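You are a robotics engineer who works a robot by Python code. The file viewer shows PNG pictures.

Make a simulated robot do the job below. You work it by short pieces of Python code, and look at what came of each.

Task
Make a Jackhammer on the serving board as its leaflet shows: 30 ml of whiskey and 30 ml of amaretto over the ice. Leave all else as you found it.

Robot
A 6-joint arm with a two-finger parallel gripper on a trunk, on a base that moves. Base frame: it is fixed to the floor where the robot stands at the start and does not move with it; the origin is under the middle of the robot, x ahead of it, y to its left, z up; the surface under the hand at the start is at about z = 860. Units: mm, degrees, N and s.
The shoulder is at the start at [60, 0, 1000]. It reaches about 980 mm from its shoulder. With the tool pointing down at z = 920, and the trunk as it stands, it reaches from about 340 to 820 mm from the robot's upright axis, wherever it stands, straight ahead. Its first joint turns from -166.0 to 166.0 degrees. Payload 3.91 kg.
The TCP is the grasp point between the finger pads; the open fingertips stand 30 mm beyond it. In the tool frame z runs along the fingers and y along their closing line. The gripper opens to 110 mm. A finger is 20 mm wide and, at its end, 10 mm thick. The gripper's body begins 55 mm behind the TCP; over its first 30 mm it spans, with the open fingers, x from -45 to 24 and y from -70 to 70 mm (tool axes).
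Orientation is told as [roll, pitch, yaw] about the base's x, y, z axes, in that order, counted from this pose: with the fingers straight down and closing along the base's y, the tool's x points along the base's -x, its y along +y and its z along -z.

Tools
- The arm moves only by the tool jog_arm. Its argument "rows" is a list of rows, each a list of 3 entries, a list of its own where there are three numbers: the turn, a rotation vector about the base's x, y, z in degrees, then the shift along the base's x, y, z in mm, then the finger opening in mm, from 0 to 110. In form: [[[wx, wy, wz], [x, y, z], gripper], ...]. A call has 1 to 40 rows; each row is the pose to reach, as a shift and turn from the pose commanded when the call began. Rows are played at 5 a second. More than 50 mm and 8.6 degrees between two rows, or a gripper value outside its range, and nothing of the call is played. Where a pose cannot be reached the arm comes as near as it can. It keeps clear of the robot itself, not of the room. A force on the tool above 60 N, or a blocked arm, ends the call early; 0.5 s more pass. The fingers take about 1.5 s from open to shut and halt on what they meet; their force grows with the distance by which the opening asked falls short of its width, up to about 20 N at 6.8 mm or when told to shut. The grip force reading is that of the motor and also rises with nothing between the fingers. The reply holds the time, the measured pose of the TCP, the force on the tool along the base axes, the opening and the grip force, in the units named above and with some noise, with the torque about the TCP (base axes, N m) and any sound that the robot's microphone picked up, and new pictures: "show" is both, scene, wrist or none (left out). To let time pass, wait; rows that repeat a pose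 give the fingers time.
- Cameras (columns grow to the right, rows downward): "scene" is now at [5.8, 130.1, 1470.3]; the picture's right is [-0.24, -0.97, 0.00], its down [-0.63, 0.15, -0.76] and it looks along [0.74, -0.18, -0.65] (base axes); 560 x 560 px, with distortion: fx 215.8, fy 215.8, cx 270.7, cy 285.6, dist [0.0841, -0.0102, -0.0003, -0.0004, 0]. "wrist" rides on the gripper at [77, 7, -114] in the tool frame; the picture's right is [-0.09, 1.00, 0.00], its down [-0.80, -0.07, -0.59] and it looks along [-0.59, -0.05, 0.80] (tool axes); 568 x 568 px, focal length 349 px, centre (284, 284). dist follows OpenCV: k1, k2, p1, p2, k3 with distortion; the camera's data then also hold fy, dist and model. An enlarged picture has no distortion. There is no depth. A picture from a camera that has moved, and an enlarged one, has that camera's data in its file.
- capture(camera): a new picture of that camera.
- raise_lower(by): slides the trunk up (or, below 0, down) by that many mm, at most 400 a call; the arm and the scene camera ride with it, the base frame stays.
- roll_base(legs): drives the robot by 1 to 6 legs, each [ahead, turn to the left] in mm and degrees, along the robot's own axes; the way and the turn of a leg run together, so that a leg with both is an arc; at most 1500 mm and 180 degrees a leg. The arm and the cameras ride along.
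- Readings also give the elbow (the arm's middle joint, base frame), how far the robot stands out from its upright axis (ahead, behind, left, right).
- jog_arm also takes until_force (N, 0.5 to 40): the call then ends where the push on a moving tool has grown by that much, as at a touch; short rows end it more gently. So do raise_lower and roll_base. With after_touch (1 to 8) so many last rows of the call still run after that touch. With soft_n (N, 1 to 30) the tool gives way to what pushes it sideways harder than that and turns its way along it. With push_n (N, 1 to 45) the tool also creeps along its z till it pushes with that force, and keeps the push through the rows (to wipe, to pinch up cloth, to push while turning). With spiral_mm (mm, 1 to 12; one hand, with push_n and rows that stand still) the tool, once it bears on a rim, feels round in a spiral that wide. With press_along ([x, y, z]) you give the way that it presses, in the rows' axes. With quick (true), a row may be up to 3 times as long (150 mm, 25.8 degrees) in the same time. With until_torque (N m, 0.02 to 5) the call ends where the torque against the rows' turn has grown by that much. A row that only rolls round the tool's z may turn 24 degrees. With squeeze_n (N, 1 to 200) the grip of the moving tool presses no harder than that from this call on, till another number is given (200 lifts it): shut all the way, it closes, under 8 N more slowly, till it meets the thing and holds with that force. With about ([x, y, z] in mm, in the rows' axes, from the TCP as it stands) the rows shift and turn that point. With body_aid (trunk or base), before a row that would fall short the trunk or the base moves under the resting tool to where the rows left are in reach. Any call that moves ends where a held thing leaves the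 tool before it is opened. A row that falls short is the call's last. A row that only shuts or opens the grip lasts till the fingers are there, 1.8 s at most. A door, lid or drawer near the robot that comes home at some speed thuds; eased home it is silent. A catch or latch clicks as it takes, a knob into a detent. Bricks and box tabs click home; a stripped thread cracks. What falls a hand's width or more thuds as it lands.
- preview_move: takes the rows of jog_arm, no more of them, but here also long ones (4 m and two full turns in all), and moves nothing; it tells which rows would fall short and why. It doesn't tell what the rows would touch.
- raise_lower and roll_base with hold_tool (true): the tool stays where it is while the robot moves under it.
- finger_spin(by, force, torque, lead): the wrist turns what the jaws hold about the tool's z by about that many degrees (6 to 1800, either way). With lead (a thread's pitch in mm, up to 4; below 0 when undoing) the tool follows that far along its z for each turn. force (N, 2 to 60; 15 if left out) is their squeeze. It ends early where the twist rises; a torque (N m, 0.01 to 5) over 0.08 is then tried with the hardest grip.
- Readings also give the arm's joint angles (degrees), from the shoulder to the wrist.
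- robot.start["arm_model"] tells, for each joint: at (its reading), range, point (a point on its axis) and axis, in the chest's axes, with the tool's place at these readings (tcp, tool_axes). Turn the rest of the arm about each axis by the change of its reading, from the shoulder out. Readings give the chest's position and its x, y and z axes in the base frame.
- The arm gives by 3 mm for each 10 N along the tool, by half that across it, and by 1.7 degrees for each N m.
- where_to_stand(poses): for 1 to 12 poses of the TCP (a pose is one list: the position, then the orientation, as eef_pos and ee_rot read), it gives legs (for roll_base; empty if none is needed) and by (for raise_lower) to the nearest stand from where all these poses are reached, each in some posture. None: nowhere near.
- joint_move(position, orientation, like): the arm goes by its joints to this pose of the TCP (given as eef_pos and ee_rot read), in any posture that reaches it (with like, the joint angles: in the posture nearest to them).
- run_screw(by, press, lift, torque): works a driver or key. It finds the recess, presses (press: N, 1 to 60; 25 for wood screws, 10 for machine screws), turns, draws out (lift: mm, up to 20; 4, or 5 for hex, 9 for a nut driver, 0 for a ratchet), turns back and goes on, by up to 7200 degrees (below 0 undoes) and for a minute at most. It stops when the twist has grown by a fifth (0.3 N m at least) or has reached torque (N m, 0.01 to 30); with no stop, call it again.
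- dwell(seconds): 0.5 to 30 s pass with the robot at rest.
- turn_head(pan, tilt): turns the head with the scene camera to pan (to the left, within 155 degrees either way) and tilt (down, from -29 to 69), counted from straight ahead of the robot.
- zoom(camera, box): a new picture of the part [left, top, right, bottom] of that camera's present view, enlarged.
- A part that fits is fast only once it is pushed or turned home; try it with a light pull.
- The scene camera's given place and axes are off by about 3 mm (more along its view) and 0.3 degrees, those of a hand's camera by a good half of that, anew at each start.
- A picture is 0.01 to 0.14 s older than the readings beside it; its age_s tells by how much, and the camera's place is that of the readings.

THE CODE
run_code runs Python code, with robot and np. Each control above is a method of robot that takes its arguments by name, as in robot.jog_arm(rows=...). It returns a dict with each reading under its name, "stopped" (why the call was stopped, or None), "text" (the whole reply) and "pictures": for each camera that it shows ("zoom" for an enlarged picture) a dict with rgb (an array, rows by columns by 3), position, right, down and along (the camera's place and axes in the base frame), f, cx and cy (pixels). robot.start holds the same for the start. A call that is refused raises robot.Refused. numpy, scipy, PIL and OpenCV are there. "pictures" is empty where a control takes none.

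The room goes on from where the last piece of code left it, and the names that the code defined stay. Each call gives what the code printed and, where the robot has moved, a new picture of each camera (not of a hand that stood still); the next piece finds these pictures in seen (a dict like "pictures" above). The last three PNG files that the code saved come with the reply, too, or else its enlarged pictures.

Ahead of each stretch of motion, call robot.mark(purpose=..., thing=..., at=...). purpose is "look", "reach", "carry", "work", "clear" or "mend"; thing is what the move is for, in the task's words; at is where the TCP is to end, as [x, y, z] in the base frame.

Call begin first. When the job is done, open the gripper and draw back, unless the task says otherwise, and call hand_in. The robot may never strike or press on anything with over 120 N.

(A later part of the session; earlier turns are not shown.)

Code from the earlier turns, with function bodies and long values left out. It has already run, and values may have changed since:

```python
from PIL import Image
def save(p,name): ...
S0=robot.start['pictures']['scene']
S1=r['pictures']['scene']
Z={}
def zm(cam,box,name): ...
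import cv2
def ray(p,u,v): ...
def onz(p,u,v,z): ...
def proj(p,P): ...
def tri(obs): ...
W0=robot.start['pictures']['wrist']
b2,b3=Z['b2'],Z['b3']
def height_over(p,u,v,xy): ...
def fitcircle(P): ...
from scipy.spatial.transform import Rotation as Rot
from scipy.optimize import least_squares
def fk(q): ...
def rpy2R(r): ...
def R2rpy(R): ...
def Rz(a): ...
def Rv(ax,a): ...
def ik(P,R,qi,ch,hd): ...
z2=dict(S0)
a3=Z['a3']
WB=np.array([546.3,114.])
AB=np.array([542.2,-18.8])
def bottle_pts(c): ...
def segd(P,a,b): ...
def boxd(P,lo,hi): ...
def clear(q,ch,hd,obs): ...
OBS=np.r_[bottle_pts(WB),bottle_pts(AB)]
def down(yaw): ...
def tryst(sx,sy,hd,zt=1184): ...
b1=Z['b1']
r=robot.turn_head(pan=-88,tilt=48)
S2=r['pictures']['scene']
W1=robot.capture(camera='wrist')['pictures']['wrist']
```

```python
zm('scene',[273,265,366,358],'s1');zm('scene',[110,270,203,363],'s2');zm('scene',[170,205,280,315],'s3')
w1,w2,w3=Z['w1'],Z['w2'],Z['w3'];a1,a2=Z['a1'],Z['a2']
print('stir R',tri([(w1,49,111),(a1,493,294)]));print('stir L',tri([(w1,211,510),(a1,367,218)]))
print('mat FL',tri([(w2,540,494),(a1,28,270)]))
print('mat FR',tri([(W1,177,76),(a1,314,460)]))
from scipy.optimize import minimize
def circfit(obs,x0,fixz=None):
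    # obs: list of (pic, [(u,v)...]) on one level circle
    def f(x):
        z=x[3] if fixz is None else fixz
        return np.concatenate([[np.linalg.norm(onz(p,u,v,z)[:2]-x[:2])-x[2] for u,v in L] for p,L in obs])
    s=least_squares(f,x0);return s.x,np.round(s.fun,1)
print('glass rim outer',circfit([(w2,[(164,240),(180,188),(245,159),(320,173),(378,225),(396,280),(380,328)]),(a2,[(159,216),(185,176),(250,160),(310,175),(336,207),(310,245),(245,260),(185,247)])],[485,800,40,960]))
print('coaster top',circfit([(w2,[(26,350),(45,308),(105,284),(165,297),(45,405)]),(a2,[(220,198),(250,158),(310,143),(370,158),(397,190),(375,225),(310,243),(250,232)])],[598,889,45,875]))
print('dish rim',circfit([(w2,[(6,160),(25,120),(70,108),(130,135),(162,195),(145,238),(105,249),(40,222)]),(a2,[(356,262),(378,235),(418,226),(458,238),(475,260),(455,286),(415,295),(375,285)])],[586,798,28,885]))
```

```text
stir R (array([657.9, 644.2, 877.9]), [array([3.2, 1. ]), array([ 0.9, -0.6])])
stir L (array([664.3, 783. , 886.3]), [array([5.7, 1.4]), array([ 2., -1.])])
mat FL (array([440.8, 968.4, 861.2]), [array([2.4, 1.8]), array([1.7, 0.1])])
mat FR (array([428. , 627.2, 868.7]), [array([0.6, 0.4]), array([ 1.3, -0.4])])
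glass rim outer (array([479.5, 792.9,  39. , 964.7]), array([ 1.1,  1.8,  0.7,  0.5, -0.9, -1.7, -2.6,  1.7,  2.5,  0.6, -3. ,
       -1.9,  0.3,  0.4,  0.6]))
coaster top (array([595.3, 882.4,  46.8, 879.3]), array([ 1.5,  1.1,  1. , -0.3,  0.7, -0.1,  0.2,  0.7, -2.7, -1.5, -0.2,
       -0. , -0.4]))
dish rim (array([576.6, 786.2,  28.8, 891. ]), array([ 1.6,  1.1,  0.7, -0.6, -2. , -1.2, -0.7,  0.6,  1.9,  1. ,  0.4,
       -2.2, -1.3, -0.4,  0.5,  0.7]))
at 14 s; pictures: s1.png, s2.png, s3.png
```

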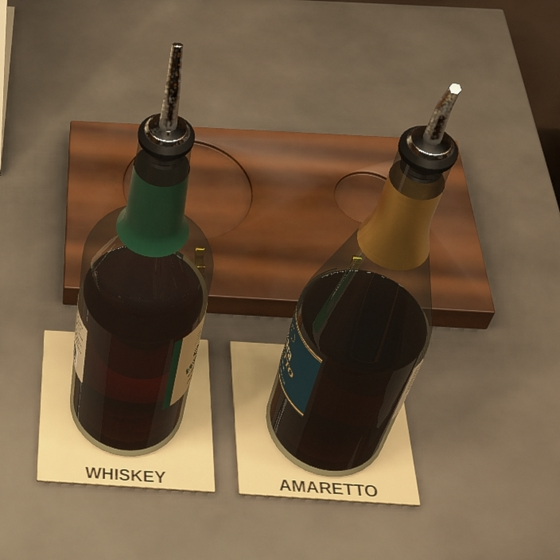

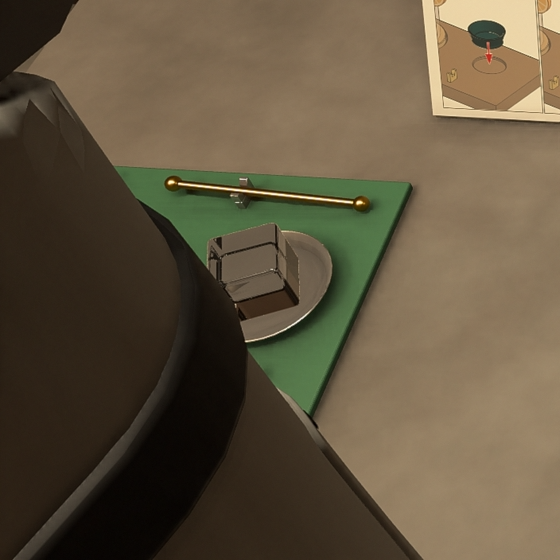

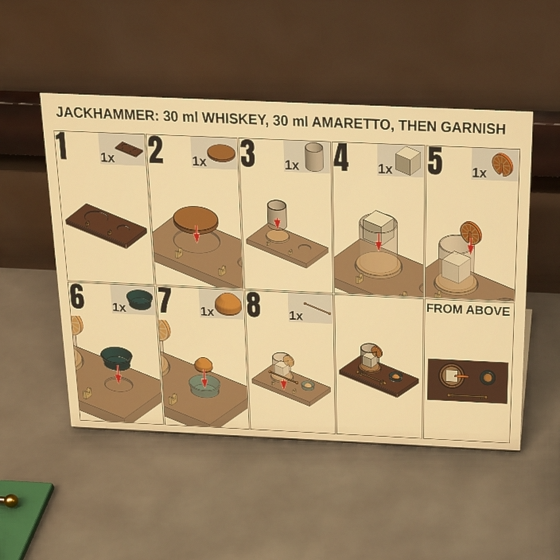

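```python
from scipy.ndimage import gaussian_filter1d, map_coordinates
from scipy.spatial.transform import Slerp
ST={}
def upd(r):
    ST.update(P=np.array(r['eef_pos'],float),R=rpy2R(r['ee_rot']),q=np.array(r['joint angles']),ch=np.array(r['chest position']),r=r)
    a=np.array(r['chest axes'])[0];ST['hd']=np.degrees(np.arctan2(a[1],a[0]));return r
upd(r);ST['g']=110.
def brief(r):
    print('t',r['t'],'stop',r['stopped'],'P',r['eef_pos'],'rot',r['ee_rot'],'F',r['contact_force'],'M',r['moment'],'gap',r['finger_gap'],'ff',r['finger_force'],'q',r['joint angles'],'chz',r['chest position'][2])
    for l in r['text'].split('\n'):
        if any(k in l.lower() for k in ('sound','short','heard','mean','stopp')): print('   ',l)
def plan(wps,v=40,w=6.5,sig=0.9,start=None):
    # wps: (P,R,gap[,v]); returns absolute poses, one for each row, corners blended, eased at both ends
    P0,R0,g0=start if start else (ST['P'],ST['R'],ST['g'])
    Ps=[np.array(P0,float)];Rs=[R0];gs=[g0];T=[0]
    for wp in wps:
        P=np.array(wp[0],float);R=Rs[-1] if wp[1] is None else wp[1];g=gs[-1] if wp[2] is None else wp[2];vv=wp[3] if len(wp)>3 else v
        a=np.degrees(Rot.from_matrix(R@Rs[-1].T).magnitude())
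        T.append(T[-1]+max(np.linalg.norm(P-Ps[-1])/vv,a/w,1e-3));Ps.append(P);Rs.append(R);gs.append(g)
    T=np.array(T);pad=2*sig;n=int(np.ceil(T[-1]+2*pad-0.5));tt=np.linspace(-pad-3*sig,T[-1]+pad+3*sig,2000);tc=np.clip(tt,0,T[-1])
    Pd=np.stack([np.interp(tc,T,np.array(Ps)[:,k]) for k in range(3)],1);gd=np.interp(tc,T,gs)
    Q=Slerp(T,Rot.from_matrix(Rs))(tc).as_quat()
    for i in range(1,len(Q)):
        if Q[i]@Q[i-1]<0:Q[i]*=-1
    s=sig/(tt[1]-tt[0]);Pd=gaussian_filter1d(Pd,s,axis=0,mode='nearest');Q=gaussian_filter1d(Q,s,axis=0,mode='nearest')
    out=[]
    for t in np.linspace(-pad,T[-1]+pad,n+1)[1:]:
        i=np.argmin(abs(tt-t));out.append((Pd[i],Rot.from_quat(Q[i]).as_matrix(),gd[i]))
    out[-1]=(Ps[-1],Rs[-1],gs[-1]);return out
def torows(poses):
    return [[[float(x) for x in np.degrees(Rot.from_matrix(R@ST['R'].T).as_rotvec())],[float(x) for x in (P-ST['P'])],float(g)] for P,R,g in poses]
def play(poses,**kw):
    while poses:
        part,poses=poses[:40],poses[40:]
        r=upd(robot.jog_arm(rows=torows(part),**kw));ST['g']=part[-1][2];brief(r)
        if r['stopped']:break
    return r
def go(wps,v=40,w=6.5,sig=0.9,**kw): return play(plan(wps,v,w,sig),**kw)
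def grip(g,**kw):
    r=upd(robot.jog_arm(rows=[[[0,0,0],[0,0,0],float(g)]],**kw));ST['g']=g;brief(r);return r
def check(poses,obs=None,q=None,show=True):
    obs=OBS if obs is None else obs;q=ST['q'] if q is None else q;m={};dq=0;em=0;qs=[]
    for i,(P,R,g) in enumerate(poses):
        qn,e=ik(P,R,q,ST['ch'],ST['hd']);dq=max(dq,abs(qn-q).max());q=qn;em=max(em,e);qs.append(q)
        for k,x in clear(q,ST['ch'],ST['hd'],obs).items():
            if x<m.get(k,(1e9,))[0]:m[k]=(round(float(x)),i)
    if show: print(len(poses),'rows; ik err',round(em,1),'max dq',round(dq,1),m,'end q',q)
    return np.array(qs)
s1=Z['s1']
print('w tip',tri([(z2,111,67),(a3,402,42),(s1,178,45)]));print('w collar',tri([(z2,122,150),(b2,448,103),(s1,167,133)]))
print('a tip',tri([(z2,336,56),(s1,455,89)]));print('a collar',tri([(z2,335,122),(s1,430,145)]))
print('free rest',tri([(w3,330,385),(a2,456,163)]))
robot.mark(purpose='reach',thing='coaster',at=[595,882,1000])
ps=plan([((590,876,1005),down(45),110)]);check(ps)
r=play(ps)
```

```text
w tip (array([ 557.9,  113.8, 1190.9]), [array([-0.2, -0.5]), array([0.8, 0.8]), array([-1.1, -0.1])])
w collar (array([ 540.8,  115.3, 1145.2]), [array([-1.5, -0.7]), array([2.5, 3.2]), array([-0.8, -0.6])])
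a tip (array([ 526.7,  -13.9, 1197.8]), [array([ 0.3, -0.1]), array([-0.3,  0.1])])
a collar (array([ 534. ,  -15.9, 1149.7]), [array([-0.2,  0.1]), array([ 0.4, -0. ])])
free rest (array([662.7, 839. , 884.1]), [array([5.4, 1.3]), array([ 2.9, -1.3])])
15 rows; ik err 0.0 max dq 7.4 {'fore': (555, 8), 'wrist': (594, 3), 'body': (569, 2), 'cam': (536, 2)} end q [37.8 58.3  0.  61.6  0.  60.1  7.5]
t 16.8 stop None P [590.9, 875.6, 1004.9] rot [0.1, 0.2, 44.8] F [-0.2, -0.4, -0.7] M [0.03, -0.02, -0.04] gap 109.8 ff 0.1 q [38.1, 58.4, 0.0, 61.4, 0.3, 60.4, 7.3] chz 1183.3
at 17 s; pictures: scene, wrist
```

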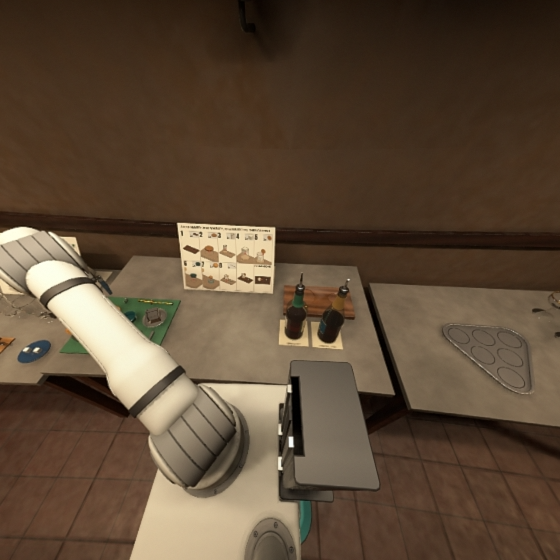

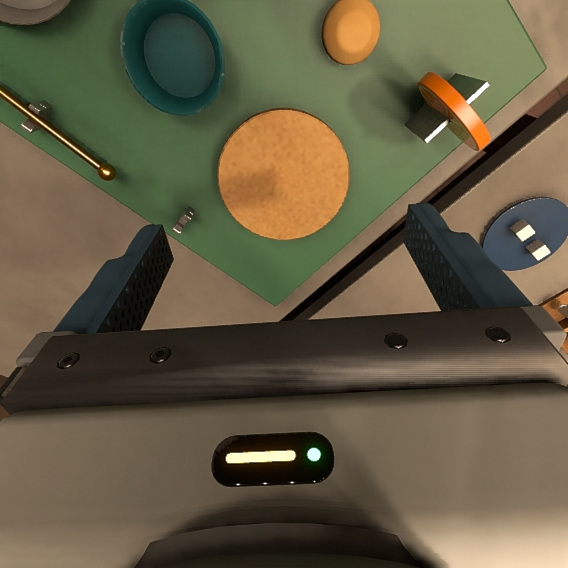

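```python
W2=seen['wrist'];print({k:v for k,v in W2.items() if k!='rgb'})
zm('wrist',[205,95,365,255],'x1');zm('wrist',[390,40,560,210],'x2');zm('wrist',[0,50,200,250],'x3')
```

```text
{'position': array([ 533. ,  825.7, 1120.2]), 'right': array([-0.6,  0.8,  0. ]), 'down': array([0.6, 0.5, 0.6]), 'along': array([ 0.5,  0.4, -0.8]), 'f': 349.4, 'cx': 284.0, 'cy': 284.0, 'age_s': 0.025}
at 17 s; pictures: x1.png, x2.png, x3.png
```

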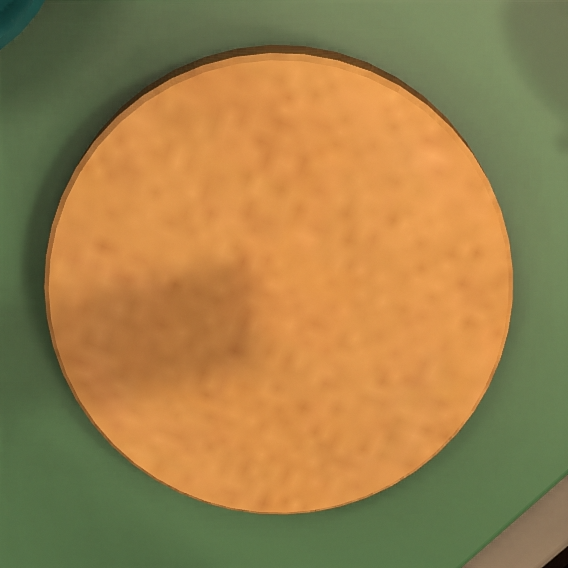

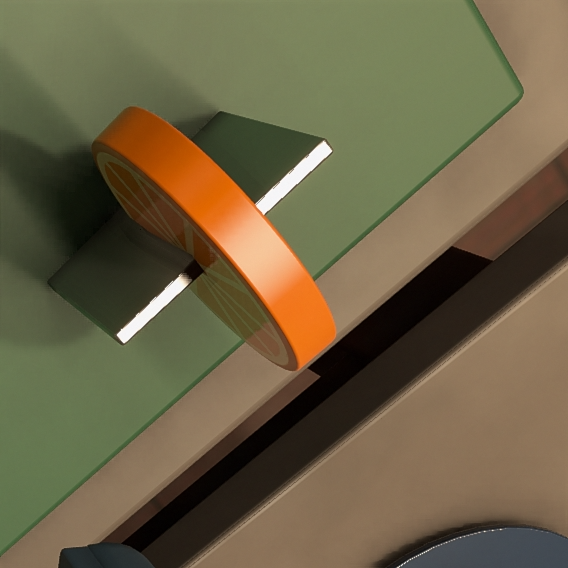

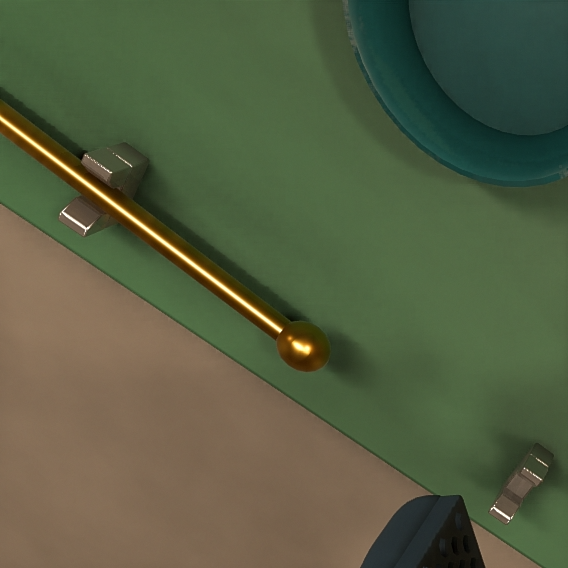

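```python
x1,x2,x3,s2=Z['x1'],Z['x2'],Z['x3'],Z['s2']
def kind(p): return 'scene' if abs(p['right'][2])<2e-3 and p['position'][2]>1440 and p['position'][0]<200 else 'wrist'
def pkey(p): return tuple(np.round(p['position'],0))
def corr(p,c):
    M=np.array([p['right'],p['down'],p['along']]).T
    u,_,vt=np.linalg.svd(M);M=u@vt
    M2=M@Rot.from_rotvec(np.radians(c[3:])).as_matrix();q={k:v for k,v in p.items()}
    q.update(position=np.array(p['position'])+M@c[:3],right=M2[:,0],down=M2[:,1],along=M2[:,2]);return q
CAL={'scene':np.zeros(6),'wrist':np.zeros(6)};PC={}
def C(p): return corr(p,CAL[kind(p)]+PC.get(pkey(p),0))
PTS={};CIR={};SOL={}
def bundle(verbose=True):
    keys=sorted({pkey(o[0]) for L in list(PTS.values())+list(CIR.values()) for o in L})
    x0=[CAL['scene'],CAL['wrist']]+[PC.get(k,np.zeros(6)) for k in keys]
    for n,L in PTS.items(): x0.append(tri([(C(p),u,v) for p,u,v in L])[0])
    for n,L in CIR.items(): x0.append(SOL[n])
    x0=np.concatenate(x0)
    def f(x,rep=False):
        cal={'scene':x[:6],'wrist':x[6:12]};pc={k:x[12+6*i:18+6*i] for i,k in enumerate(keys)};i=12+6*len(keys)
        res=[x[:6]/[2,2,4,.25,.25,.25],x[6:12]/[1.3,1.3,2.5,.16,.16,.16]]+[c/[.5,.5,.5,.06,.06,.06] for c in pc.values()]
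        cache={}
        def cc(p):
            if id(p) not in cache: cache[id(p)]=corr(p,cal[kind(p)]+pc[pkey(p)])
            return cache[id(p)]
        for n,L in PTS.items():
            P=x[i:i+3];i+=3;e=[proj(cc(p),P)[0]-[u,v] for p,u,v in L];res.append(np.concatenate(e)/1.2)
            if rep:
                SOL[n]=P.copy()
                if verbose:print(n,P,np.concatenate(e))
        for n,L in CIR.items():
            c=x[i:i+4];i+=4;ee=[]
            for p,uv in L:
                q=cc(p);uv=np.array(uv,float);d=((uv[:,:1]-q['cx'])*q['right']+(uv[:,1:]-q['cy'])*q['down'])/q['f']+q['along']
                X=q['position']+d*((c[3]-q['position'][2])/d[:,2:]);a=np.arctan2(X[:,1]-c[1],X[:,0]-c[0])
                Y=lambda a:np.c_[c[0]+c[2]*np.cos(a),c[1]+c[2]*np.sin(a),np.full(len(a),c[3])]
                u0=proj(q,Y(a));t=proj(q,Y(a+.01))-u0;t/=np.linalg.norm(t,axis=1)[:,None]
                e=(uv-u0)[:,0]*t[:,1]-(uv-u0)[:,1]*t[:,0];ee.append(e);res.append(e/1.5*min(1,np.sqrt(8/len(e))))
            if rep:
                SOL[n]=c.copy()
                if verbose:print(n,c,[round(float(np.sqrt((e**2).mean())),1) for e in ee])
        if rep: CAL.update(cal);PC.update(pc)
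        return np.concatenate(res)
    s=least_squares(f,x0,loss='soft_l1',f_scale=1.5,x_scale='jac',max_nfev=40);f(s.x,True)
    print({k:np.round(v,2).tolist() for k,v in CAL.items()})
PTS['stirR']=[(w1,49,111),(a1,493,294),(s2,362,204)]
PTS['stirL']=[(w1,211,510),(a1,367,218),(s2,173,184),(x3,304,346)]
PTS['matFL']=[(w2,540,494),(a1,28,269),(x2,523,93)]
PTS['matBR']=[(a1,535,301),(s2,412,184)]
PTS['matBL']=[(a2,343,87),(W2,276,305)]
PTS['plateF']=[(w2,416,485),(x2,330,145),(a2,67,205)]
PTS['wtip']=[(z2,111,67),(a3,402,42),(s1,178,45)]
PTS['bFR']=[(b3,494,455),(s1,494,312),(z2,444,324)]
PTS['bFL']=[(b2,97,338),(s1,63,288)]
PTS['bBL']=[(b2,186,194),(s1,71,121),(z2,91,260)]
PTS['acardFR']=[(a3,380,511),(s1,420,504),(z2,414,473),(W0,341,202)]
PTS['wcardFL']=[(a3,78,326),(s1,37,480),(z2,96,526)]
PTS['acardFL']=[(a3,223,413),(s1,239,493),(z2,268,496),(W0,447.5,196.5)]
CIR['coaster']=[(w2,[(26,350),(45,308),(105,284),(165,297),(45,405)]),(a2,[(220,198),(250,158),(310,143),(370,158),(397,190),(375,225),(310,243),(250,232)]),(x1,[(45,285),(513,280),(280,53),(280,514),(115,122),(445,122),(115,448),(443,448)])]
SOL['coaster']=np.array([595,882,46,878.])
def snap(p,c,sign=0,rng=5,n=48,arc=(0,360),chan=None):
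    q=C(p);a=np.radians(np.linspace(arc[0],arc[1],n,endpoint=False));Y=lambda a,r:np.c_[c[0]+r*np.cos(a),c[1]+r*np.sin(a),np.full(len(a),c[3])]
    u=proj(q,Y(a,c[2]));t=proj(q,Y(a+.01,c[2]))-u;t/=np.linalg.norm(t,axis=1)[:,None];nn=np.c_[t[:,1],-t[:,0]]
    nn*=np.sign(((proj(q,Y(a,c[2]+1))-u)*nn).sum(1))[:,None]
    im=p['rgb'].astype(float);g=im.mean(2) if chan is None else im@np.array(chan,float);g=cv2.GaussianBlur(g,(0,0),0.8);s=np.arange(-rng,rng+.01,.25);out=[]
    for ui,ni in zip(u,nn):
        if ui.min()<rng or ui.max()>g.shape[0]-rng:continue
        pr=map_coordinates(g,[ui[1]+s*ni[1],ui[0]+s*ni[0]],order=3);d=np.gradient(pr);d=abs(d) if sign==0 else sign*d
        out.append(ui+s[np.argmax(d)]*ni)
    return out
def over(p,name,circles=(),pts=(),uv=(),scale=1.5):
    im=cv2.resize(p['rgb'].astype('uint8'),None,fx=scale,fy=scale,interpolation=cv2.INTER_CUBIC);q=C(p);T=lambda u:tuple(int(round((x+.5)*scale-.5)) for x in u)
    for c in circles:
        a=np.linspace(0,2*np.pi,60)
        for u in proj(q,np.c_[c[0]+c[2]*np.cos(a),c[1]+c[2]*np.sin(a),np.full(60,c[3])]): cv2.circle(im,T(u),1,(0,255,255),-1)
    for P in pts: cv2.drawMarker(im,T(proj(q,P)[0]),(255,0,255),cv2.MARKER_CROSS,9,1)
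    for u in uv: cv2.circle(im,T(u),2,(255,0,0),-1)
    Image.fromarray(im).save(name+'.png')
bundle()
print(onz(C(x1),280,45,866),onz(C(x1),280,53,SOL['coaster'][3]))
```

```text
stirR [663.9 644.  872.6] [-0.2  0.  -0.2  0.3 -0.1  0.1]
stirL [670.7 783.9 881.6] [ 0.9 -0.3  0.7 -0.5 -0.  -0.4 -0.2  0.2]
matFL [442.  966.1 863.8] [ 0.   0.5 -1.1 -0.4 -0.3 -0.2]
matBR [692.2 620.  861.4] [ 0.9  0.4 -0.9  0. ]
matBL [698.1 954.7 867.9] [-0.1  0.  -0.1  0. ]
plateF [480.7 925.1 908.4] [ 0.5 -0.1  0.3  0.2  2.4  0.2]
wtip [ 557.5  110.4 1190.4] [ 0.3 -0.3  0.1  0.2 -0.5  0.1]
bFR [ 618.3 -145.3  880.4] [-0.  -0.5  0.7  0.1  0.1  0.7]
bFL [630.4 153.6 876. ] [-0.5 -0.4  1.   0.1]
bBL [791.7 148.2 875.7] [ 0.5  0.6 -0.1 -0.3 -1.2  0.2]
acardFR [481.9 -73.8 861.4] [-0.5  0.2 -0.1  0.6  0.1 -1.3 -0.2  0.2]
wcardFL [491.4 170.1 858. ] [-0.2 -1.3  0.5  0.   0.2  0.5]
acardFL [486.5  40.8 860.3] [ 0.1  1.  -0.4 -0.6  0.3  0.3  0.5  0.3]
coaster [600.4 883.1  46.7 876.1] [0.9, 1.2, 0.6]
{'scene': [2.19, 0.31, -0.8, -0.02, 0.06, 0.25], 'wrist': [0.45, -0.18, -0.72, -0.04, -0.08, 0.01]}
[564.5 853.5 866. ] [564.2 853.2 876.1]
at 17 s; pictures: none, as the robot has not moved
```

```python
robot.mark(purpose='reach',thing='coaster',at=[600.4,883.1,900])
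ps=plan([((600.4,883.1,940),down(36),110,30),((600.4,883.1,900),None,110,16)]);check(ps)
r=play(ps)
r=grip(0,squeeze_n=14)
```

```text
8 rows; ik err 0.0 max dq 3.0 {'fore': (551, 5), 'wrist': (687, 0), 'body': (659, 0), 'cam': (641, 0)} end q [38.2 69.5  0.  55.8  0.  54.7 16.2]
t 18.8 stop None P [600.6, 882.6, 900.8] rot [0.4, -0.1, 35.9] F [0.5, 0.7, 0.0] M [-0.03, -0.01, 0.0] gap 109.8 ff 0.2 q [38.3, 69.6, 0.0, 55.5, 0.3, 54.7, 15.9] chz 1183.3
t 20.0 stop None P [600.1, 882.2, 901.2] rot [0.3, -0.1, 35.9] F [-0.3, 0.9, 0.0] M [0.0, 0.03, 0.01] gap 92.3 ff 12.7 q [38.3, 69.5, 0.0, 55.7, 0.3, 54.6, 16.0] chz 1183.3
    mean force: [0.15, -0.06, 0.02]
at 20 s; pictures: scene, wrist
```

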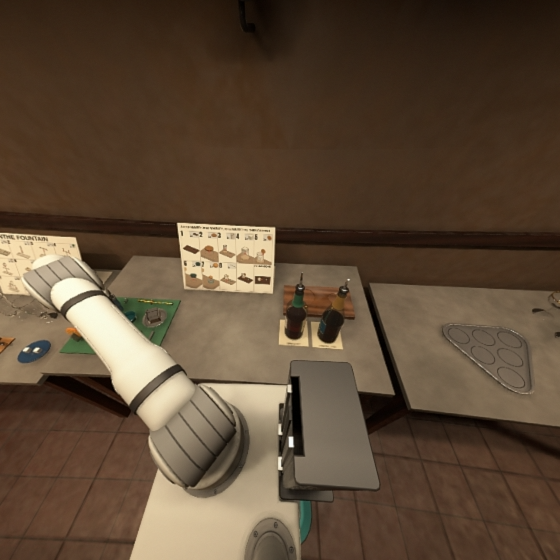

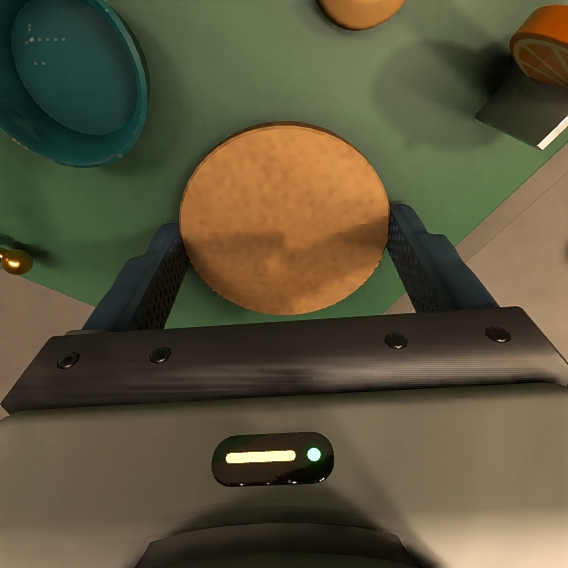

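```python
W3=seen['wrist'];P3,R3=ST['P'].copy(),ST['R'].copy()
y1=zm('wrist',[165,100,405,340],'y1');y2=zm('wrist',[440,0,568,160],'y2')
def fit1(p,uv,x0,r=None,z=None):
    q=C(p)
    def f(x):
        zz=x[3] if z is None else z;rr=x[2] if r is None else r
        return [np.linalg.norm(onz(q,u,v,zz)[:2]-x[:2])-rr for u,v in uv]
    s=least_squares(f,np.array(x0,float),loss='soft_l1',f_scale=.3);x=s.x
    if r is not None:x[2]=r
    if z is not None:x[3]=z
    return x,round(float(np.median(abs(s.fun))),2)
uv=snap(y1,[600.4,882.5,46.5,876],sign=-1,rng=8,chan=[1,-.5,0]);c,e=fit1(y1,uv,SOL['coaster'],z=876);print(c,e,R3.T@(c[[0,1,3]]-P3))
over(y1,'o1',[c],uv=uv)
LT1=tri([(C(S0),74,219),(C(S2),177.5,223),(C(S1),346,179)]);LT2=tri([(C(S0),201,212),(C(S2),275,227),(C(S1),466,209)]);print(LT1,LT2)
LB1=onz(C(S2),184,289,860);LB2=onz(C(S2),272.5,293.5,860);print(LB1,LB2)
LEAF=np.array([list((1-b)*((1-a)*LB1+a*LB2)+b*((1-a)*LT1[0]+a*LT2[0]))+[5] for a in np.linspace(0,1,22) for b in np.linspace(0,1,12)])
OBS=np.r_[bottle_pts(WB),bottle_pts(AB),LEAF]
ps=plan([((600,880,1000),None,None,30),((650,600,1030),down(25),None),((670,250,1020),down(-8),None),((718,75,985),down(-22),None,30)],v=45);check(ps);
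```

```text
[599.2 883.2  46.6 876. ] 0.37 [ 0.2  1.2 25.2]
(array([ 893.8,  607.3, 1131.8]), [array([ 0.3, -0.2]), array([0.6, 0.2]), array([-0.7, -0.3])]) (array([ 901.9,  197.2, 1122.5]), [array([-0.6,  0.3]), array([ 0.4, -0.2]), array([0.3, 0. ])])
[762.2 626.1 860. ] [749.2 203.4 860. ]
27 rows; ik err 0.0 max dq 7.5 {'fore': (59, 26), 'wrist': (92, 22), 'body': (69, 20), 'cam': (42, 23)} end q [114.3  47.3   0.   88.2   0.   44.5  -1.9]
at 20 s; pictures: y1.png, y2.png, o1.png
```

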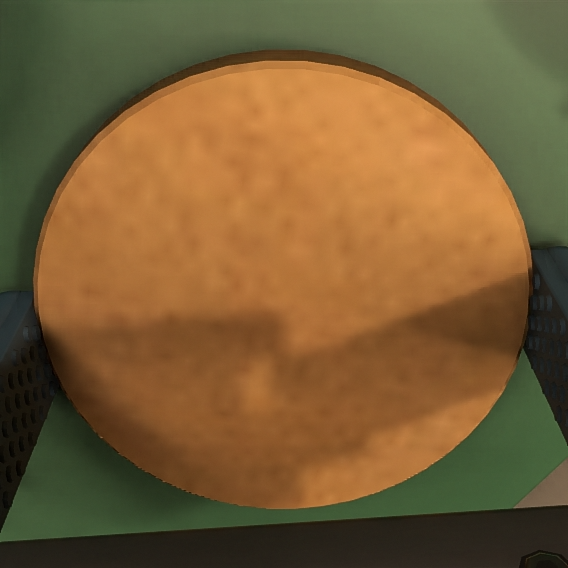

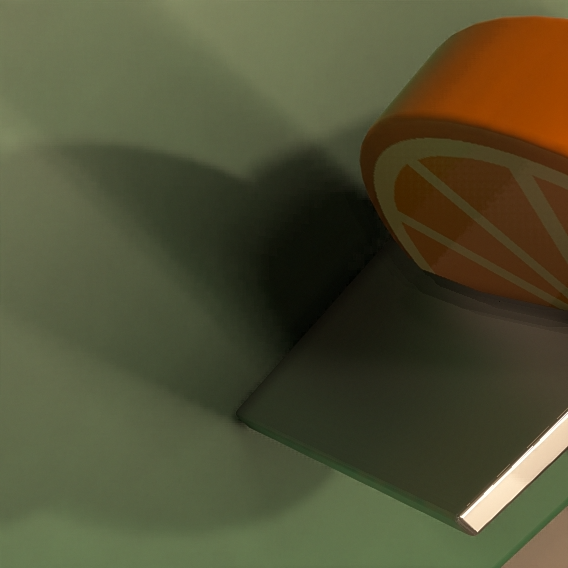

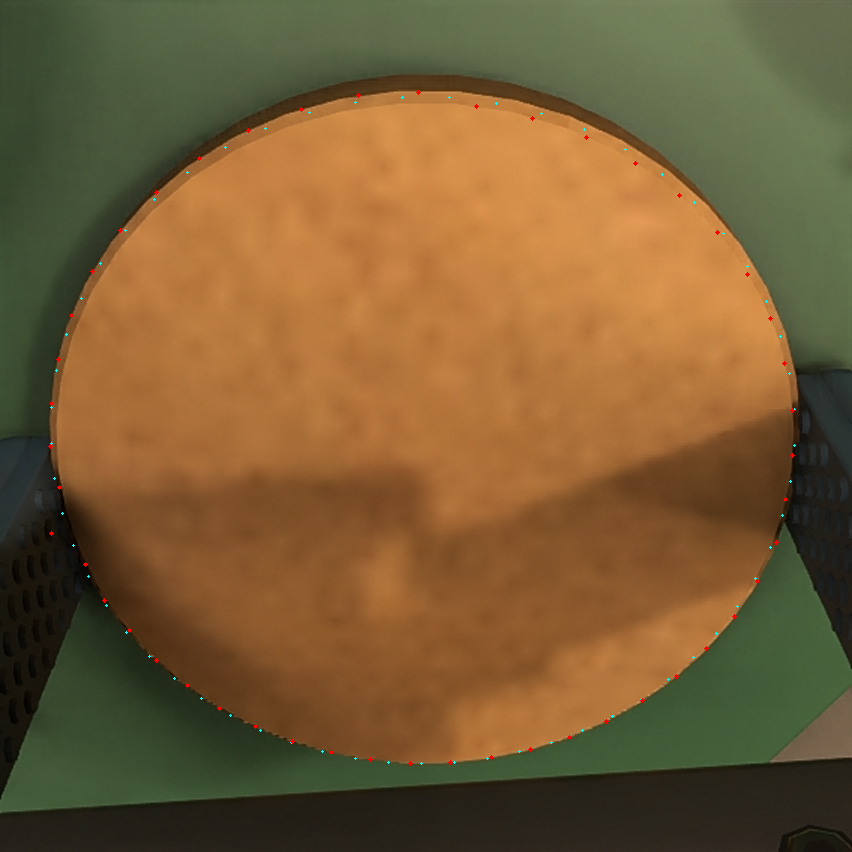

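```python
robot.mark(purpose='carry',thing='coaster',at=[722,64,912])
ps=plan([((600,880,990),None,None,30),((650,600,1020),down(22),None),((690,300,1010),down(-3),None),((728,165,1000),down(-8),None)],v=45);check(ps)
r=play(ps)
```

```text
23 rows; ik err 0.0 max dq 7.2 {'fore': (92, 22), 'wrist': (106, 21), 'body': (65, 22), 'cam': (72, 22)} end q [105.8  43.5   0.   93.    0.   43.5  -7.5]
t 25.0 stop None P [727.0, 165.9, 998.4] rot [-0.2, -0.1, -7.7] F [-0.1, 0.1, -0.7] M [0.0, 0.02, -0.02] gap 92.3 ff 12.6 q [105.7, 43.6, 0.0, 93.2, -0.3, 43.2, -7.4] chz 1183.5
at 25 s; pictures: scene, wrist
```

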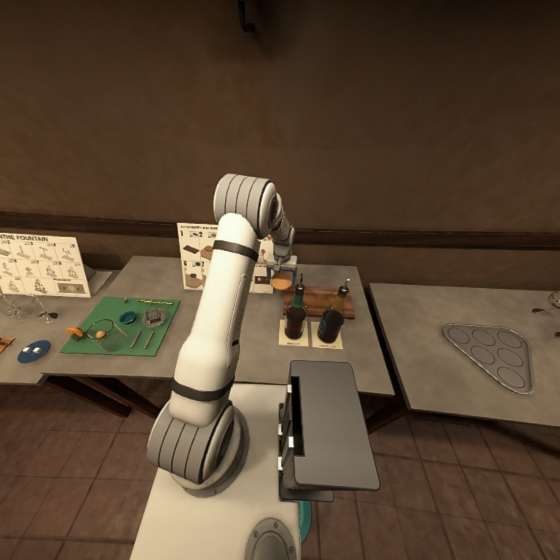

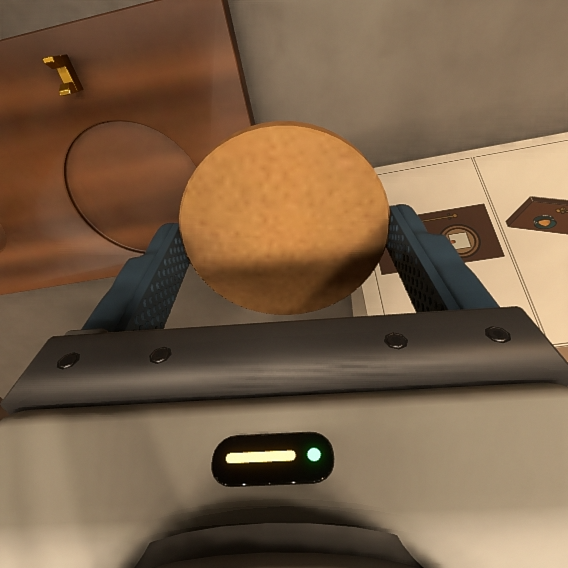

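```python
W4=seen['wrist']
v1=zm('wrist',[40,100,210,270],'v1');v2=zm('wrist',[15,25,115,125],'v2');s4=zm('scene',[60,280,155,375],'s4');s5=zm('scene',[95,275,190,370],'s5')
save(v1,'v1.png');save(v2,'v2.png');save(s4,'s4.png')
import os;os.remove('s5.png')
```

```text
at 25 s; pictures: v1.png, v2.png, s4.png
```

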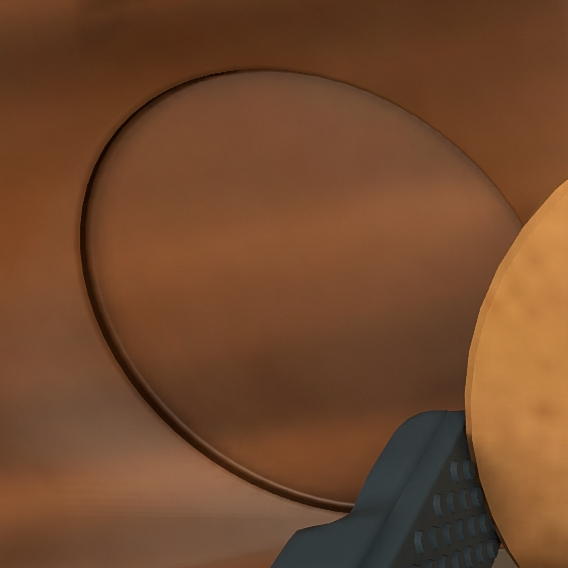

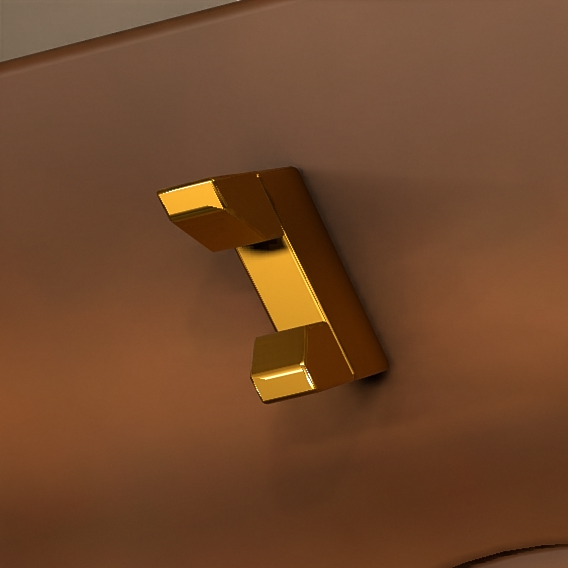

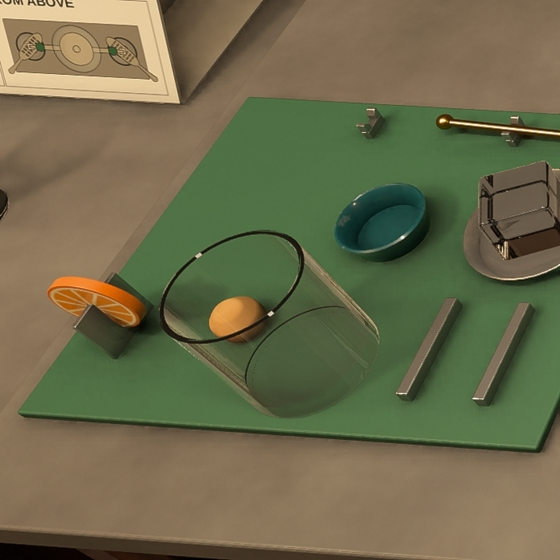

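```python
CIR['rec1']=[(v1,[(80,240),(92,168),(130,117),(190,80),(260,68),(350,84),(440,135),(510,208),(100,325),(150,405),(220,467),(290,502),(345,513)]),
 (b2,[(229,280),(245,265),(270,262),(385,315),(405,343),(411,365),(403,382)]),(s1,[(200,141),(228,152),(246,172),(252,195),(243,220),(220,236),(124,180)])]
SOL['rec1']=np.array([723,64,48.5,878.])
PTS['matFL']+=[(s4,20,413)];PTS['matBL']+=[(s4,248,97)];PTS['stirL']+=[(s4,443,122),(W3,16,261)]
PTS['plateB']=[(x2,121,341),(y2,468,524)]
PTS['plateF']+=[(s4,75,327)]
CIR['rim']=[(w2,[(167,240),(183,190),(245,162),(319,176),(375,227),(392,280),(377,326)]),(a2,[(162,216),(187,178),(250,162),(309,177),(332,207),(308,243),(245,257),(187,244)]),(s4,[(163,315),(198,255),(262,232),(302,258),(270,313),(205,341),(175,335)])]
SOL['rim']=np.array([483,793,38,962.])
bundle()
uv=snap(v1,SOL['rec1'],sign=1,rng=5,arc=(150,350));c,e=fit1(v1,uv,SOL['rec1'],z=SOL['rec1'][3]);print(c,e)
over(v1,'o1',[SOL['rec1'],SOL['rec1']-[0,0,0,3]],uv=uv);over(s4,'o2',[SOL['rim'],[*SOL['rim'][:2],39,866],[*SOL['rim'][:2],36,878]])
```

```text
stirR [663.6 644.6 871.8] [-0.  -0.1 -0.6  0.3  0.1 -0.5]
stirL [670.1 784.5 881.1] [ 1.3 -0.   0.2 -0.6 -0.1 -0.9  0.  -0.3  1.4 -0.4  0.   0.9]
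matFL [441.8 966.5 863. ] [-0.3  0.4 -1.  -0.4 -0.4 -0.2 -0.4  0.3]
matBR [689.9 619.3 862.6] [ 0.7  0.3 -0.7  0. ]
matBL [697.7 955.2 867.4] [-0.3 -0.4 -0.   0.4  0.6  0.6]
plateF [480.5 925.7 907.3] [ 0.5 -0.3  0.4  0.2  2.3  0.7 -0.5 -0.7]
wtip [ 556.6  110.9 1190.5] [ 0.2 -0.3  0.1  0.4 -0.5  0. ]
bFR [ 616.4 -143.8  882.2] [-0.1 -0.5  0.8  0.1 -0.   0.6]
bFL [628.3 154.2 877.7] [-0.6 -0.5  1.2  0.1]
bBL [789.1 148.8 877.2] [ 0.4  0.6  0.1 -0.3 -1.3  0.1]
acardFR [481.6 -73.3 861.4] [-0.7  0.4  0.1  0.1  0.2 -1.2  0.  -0.1]
wcardFL [489.9 170.5 859.3] [-0.3 -1.2  0.6  0.   0.1  0.5]
acardFL [486.4  41.1 859.9] [-0.1  1.2 -0.3 -1.1  0.4  0.4  0.7  0.1]
plateB [520.1 924.3 908. ] [-0.  0.  0. -0.]
coaster [600.1 883.5  46.7 875.3] [1.0, 1.2, 0.6]
rec1 [724.1  61.2  48.7 876.2] [1.0, 1.5, 0.9]
rim [481.4 791.9  37.4 963.6] [0.6, 1.6, 0.6]
{'scene': [2.29, 0.26, -0.41, -0.06, 0.02, 0.22], 'wrist': [0.74, 0.2, 0.36, 0.01, -0.07, -0.02]}
[724.1  61.4  48.9 876.2] 0.05
at 25 s; pictures: o1.png, o2.png
```

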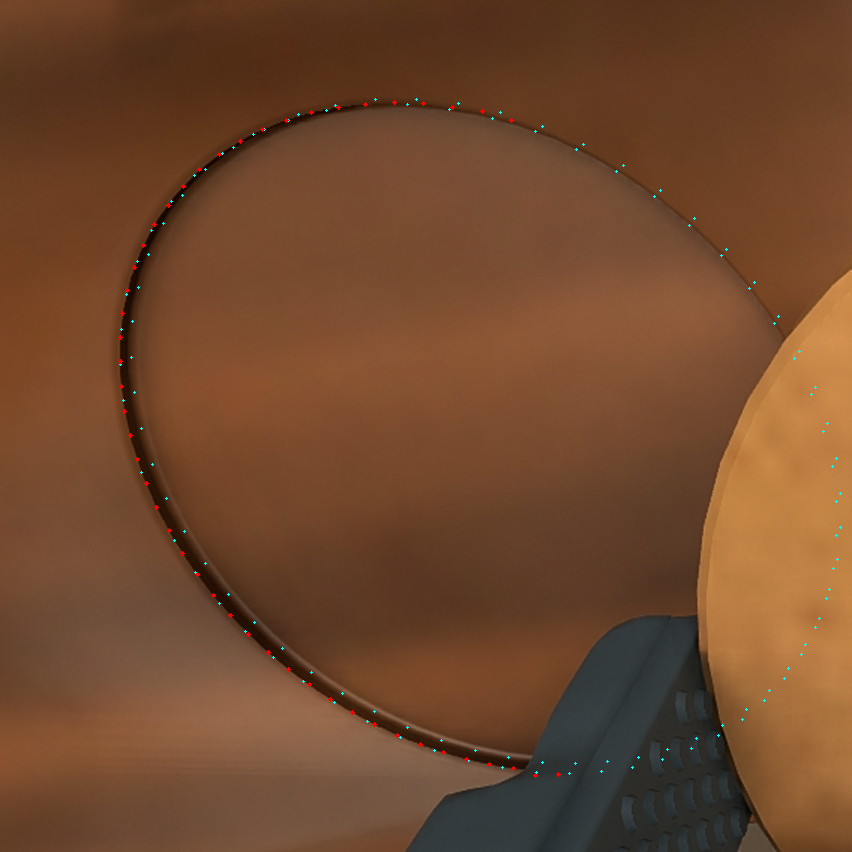

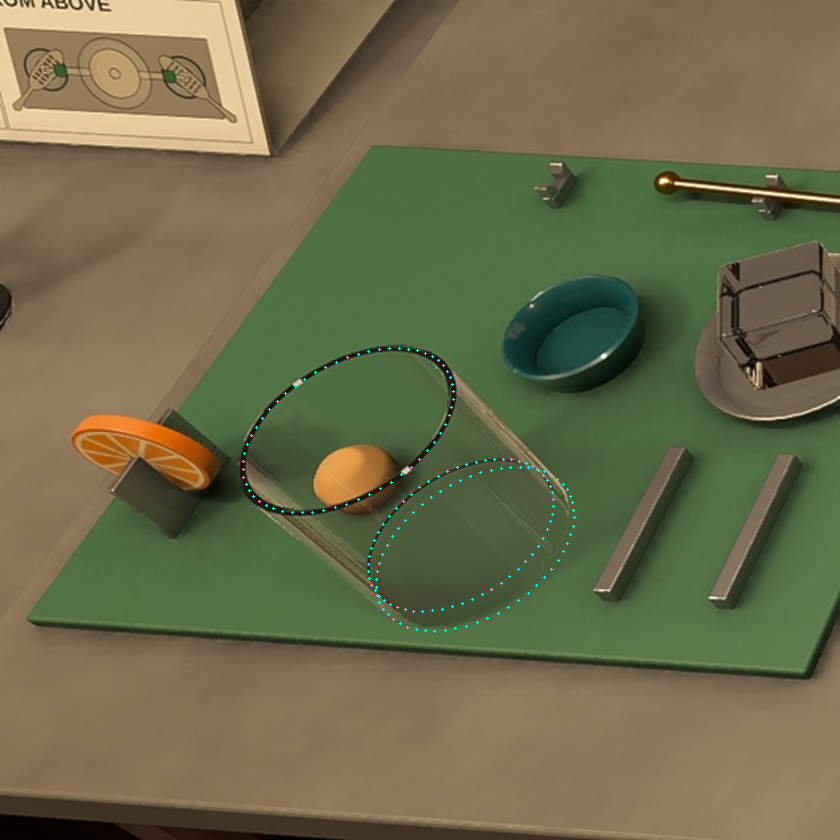

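```python
c,e=fit1(y1,[(35,280),(531,268),(283,61),(285,509),(108,120),(458,120),(110,440),(455,440)],SOL['coaster'],z=875.3);off=R3.T@(c[[0,1,3]]-P3);print(c,off)
Rt=down(-22);o=Rt@np.array([off[0],off[1],0]);T=np.array([724.1,61.5,0])-o;print(T)
ps=plan([((T[0],T[1]+3,965),Rt,None,30),((T[0],T[1],917),None,None,20)]);check(ps)
r=play(ps)
r=go([((T[0],T[1],904),Rt,None,3)],sig=.3,until_force=3)
```

```text
[598.9 883.8  46.5 875.3] [ 0.1  1.8 25.9]
[723.5  59.8   0. ]
10 rows; ik err 0.0 max dq 2.4 {'fore': (30, 9), 'wrist': (103, 8), 'body': (58, 2), 'cam': (43, 7)} end q [115.4  55.4   0.   84.2   0.   40.4  -3. ]
t 27.3 stop None P [724.2, 59.9, 916.1] rot [0.0, 0.4, -21.9] F [0.3, -0.8, 0.0] M [0.03, 0.01, 0.02] gap 92.3 ff 13.2 q [115.2, 55.4, 0.0, 84.2, -0.1, 40.6, -2.8] chz 1183.5
t 28.7 stop stopped in row 4: the force on the tool changed by as much as was asked; the commanded pose now lies on the row's line, as far along as the tool got P [723.4, 60.0, 912.1] rot [0.0, 0.0, -22.0] F [-0.5, -1.0, 1.4] M [-0.08, 0.01, -0.01] gap 92.3 ff 12.8 q [115.3, 55.8, 0.0, 84.3, 0.0, 39.8, -2.8] chz 1183.5
    stopped in row 4: the force on the tool changed by as much as was asked; the commanded pose now lies on the row's line, as far along as the tool got
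at 29 s; pictures: scene, wrist
```

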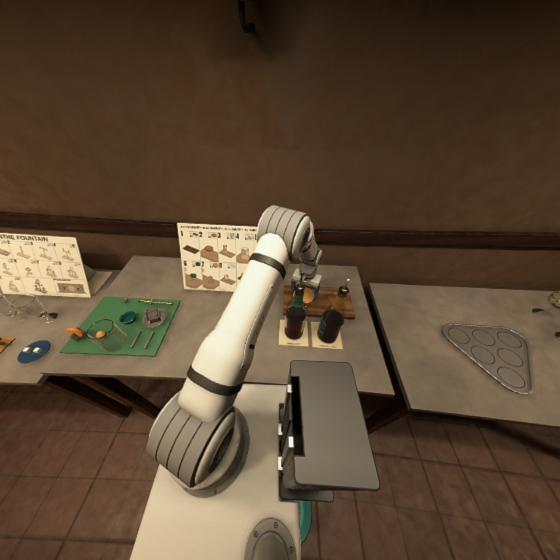

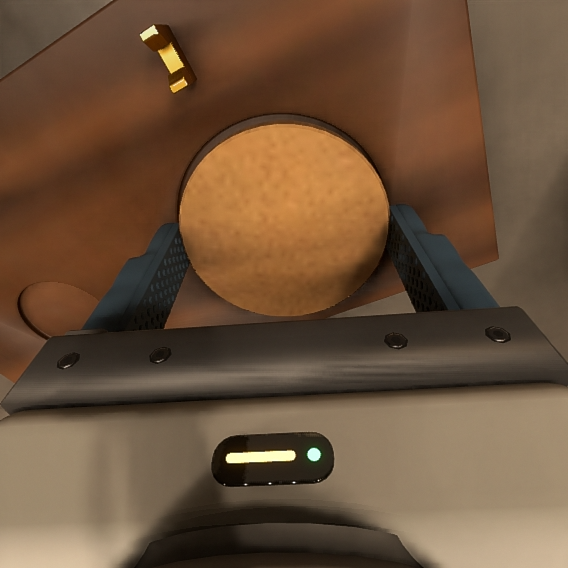

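```python
W5=seen['wrist']
u1=zm('wrist',[165,100,405,340],'u1');u2=zm('wrist',[0,255,110,365],'u2');u3=zm('wrist',[120,10,220,110],'u3')
print(W5['position'])
```

```text
[ 656.    96.  1026.5]
at 29 s; pictures: u1.png, u2.png, u3.png
```

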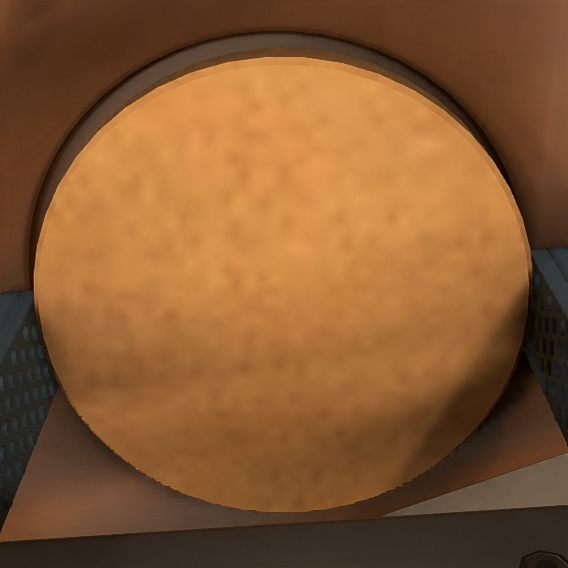

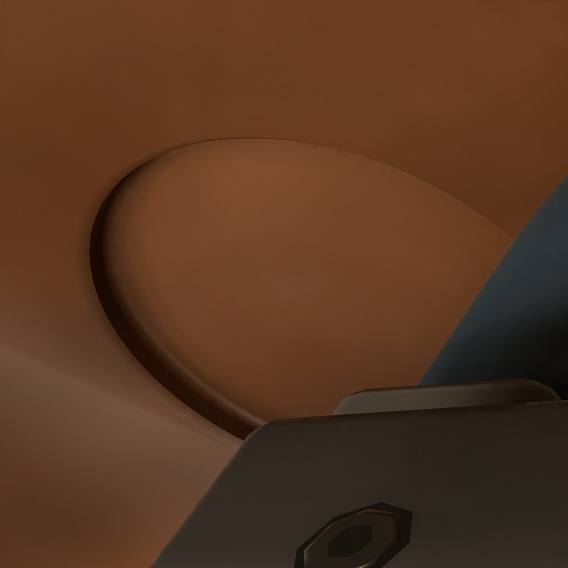

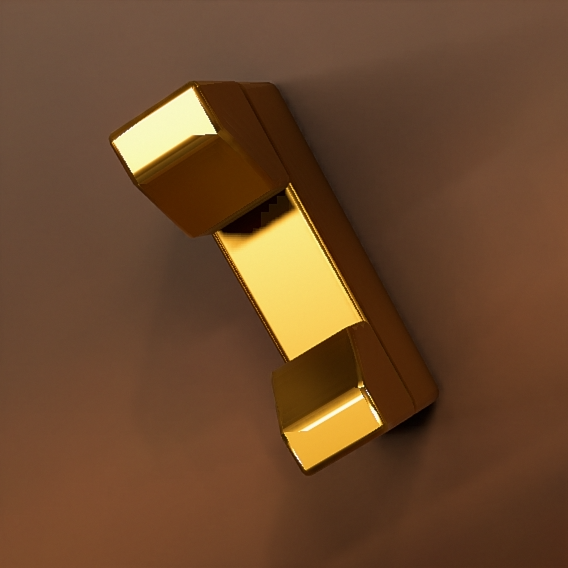

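```python
CIR['rec1']+=[(u1,[(29,280),(36,205),(75,127),(140,72),(210,41),(280,31),(350,41),(420,73),(470,118),(503,168)])]
PTS['r1a']=[(v2,298,168),(u3,275,83)];PTS['r1b']=[(v2,388,369),(u3,438,399)];PTS['r1t']=[(v2,157,192),(u3,109,139)];PTS['r1u']=[(v2,264,403),(u3,305,474)]
PTS['bBL']+=[(W5,498,258)]
CIR['rec2']=[(u2,[(90,250),(105,193),(160,153),(245,137),(350,152),(440,190),(505,232),(110,322),(170,390),(240,438)]),(b3,[(272,186),(290,181),(320,186),(355,206),(378,232),(385,250),(379,262)]),(s1,[(335,197),(343,179),(362,171),(385,174),(343,213)])]
SOL['rec2']=np.array([720,-73,25,877.])
bundle()
P5,R5=ST['P'].copy(),ST['R'].copy()
for zz in (876,877,878,879): print(zz,fit1(u1,CIR['rec1'][-1][1],SOL['rec1'],z=zz),fit1(v1,CIR['rec1'][0][1],SOL['rec1'],z=zz))
c,e=fit1(u1,[(34,280),(531,268),(283,57),(285,512),(108,118),(458,118),(110,443),(455,443)],[724,61,46.6,886.3],z=886.3);print(c,R5.T@(c[[0,1,3]]-P5))
print('coaster lower near edge',onz(C(u1),283,48,877))
```

```text
stirR [663.6 644.6 872.1] [ 0.  -0.1 -0.6  0.3  0.1 -0.6]
stirL [670.  784.5 881.3] [ 1.4 -0.1  0.2 -0.6 -0.1 -1.   0.  -0.3  1.4 -0.5 -0.   0.9]
matFL [441.7 966.3 863.2] [-0.3  0.4 -0.9 -0.3 -0.3 -0.2 -0.3  0.3]
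matBR [689.6 619.1 863.1] [ 0.7  0.3 -0.7  0. ]
matBL [697.6 955.2 867.6] [-0.3 -0.4 -0.1  0.4  0.6  0.6]
plateF [480.3 925.6 907.5] [ 0.4 -0.3  0.4  0.2  2.3  0.7 -0.5 -0.7]
wtip [ 556.3  110.9 1190.9] [ 0.2 -0.3  0.1  0.3 -0.4  0. ]
bFR [ 616.  -143.6  882.9] [-0.1 -0.5  0.8  0.1 -0.   0.6]
bFL [628.  154.1 878.3] [-0.6 -0.5  1.2  0.1]
bBL [787.9 148.9 878.4] [ 0.4  0.5  0.  -0.2 -1.4  0.1 -0.   0. ]
acardFR [481.4 -73.2 861.9] [-0.8  0.4  0.1  0.1  0.3 -1.2  0.  -0.1]
wcardFL [489.7 170.4 859.9] [-0.3 -1.2  0.6  0.   0.1  0.5]
acardFL [486.2  41.1 860.3] [-0.1  1.3 -0.2 -1.1  0.5  0.4  0.8  0.2]
plateB [519.9 924.2 908.2] [ 0.  -0.1 -0.   0. ]
r1a [638.5  62.3 879.3] [-0.4 -0.6  0.4  0.3]
r1b [656.3  61.3 879.4] [ 0.3  0.8 -0.3 -0.4]
r1t [638.2  56.4 894.3] [-0.3 -0.4  0.3  0.2]
r1u [655.9  55.8 894.2] [-0.  -0.1  0.   0.1]
coaster [600.  883.5  46.7 875.6] [0.9, 1.2, 0.6]
rec1 [723.7  61.2  48.6 877.4] [1.1, 1.6, 0.8, 1.2]
rim [481.2 791.7  37.4 963.9] [0.6, 1.6, 0.6]
rec2 [718.7 -74.5  25.5 877.8] [0.9, 0.9, 1.5]
{'scene': [2.26, 0.2, -0.67, -0.05, 0.03, 0.22], 'wrist': [1.0, 0.03, 0.12, -0.0, -0.1, -0.06]}
876 (array([724.6,  60.8,  49.2, 876. ]), 0.15) (array([724.1,  60.4,  49. , 876. ]), 0.18)
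877 (array([724.1,  61.1,  48.8, 877. ]), 0.15) (array([723.8,  61. ,  48.8, 877. ]), 0.18)
878 (array([723.7,  61.3,  48.5, 878. ]), 0.15) (array([723.5,  61.5,  48.6, 878. ]), 0.18)
879 (array([723.2,  61.5,  48.2, 879. ]), 0.15) (array([723.2,  62. ,  48.4, 879. ]), 0.18)
[724.3  62.2  46.8 886.3] [-0.1  2.4 25.8]
coaster lower near edge [683.3  83.3 877. ]
at 29 s; pictures: none, as the robot has not moved
```

```python
robot.mark(purpose='carry',thing='coaster',at=[721.5,59.8,910])
P=ST['P'];Rt=ST['R']
ps=[(P+[-1,-.1,0.3],Rt,0),(P+[-2,-.2,0.3],Rt,0),(P+[-2,-.2,-1.5],Rt,0),(P+[-2,-.2,-3],Rt,0),(P+[-2,-.2,-4.5],Rt,0)]
r=play(ps,until_force=3.5)
u4=zm('wrist',[165,100,405,340],'u4')
```

```text
t 30.2 stop stopped in row 5: the force on the tool changed by as much as was asked; the commanded pose now lies on the row's line, as far along as the tool got P [722.8, 60.2, 911.8] rot [0.0, 0.0, -22.0] F [-0.2, -0.4, 1.8] M [0.08, -0.02, 0.02] gap 92.3 ff 12.6 q [115.4, 55.6, 0.0, 84.8, 0.0, 39.6, -2.9] chz 1183.4
    stopped in row 5: the force on the tool changed by as much as was asked; the commanded pose now lies on the row's line, as far along as the tool got
at 30 s; pictures: scene, wrist, u4.png
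```

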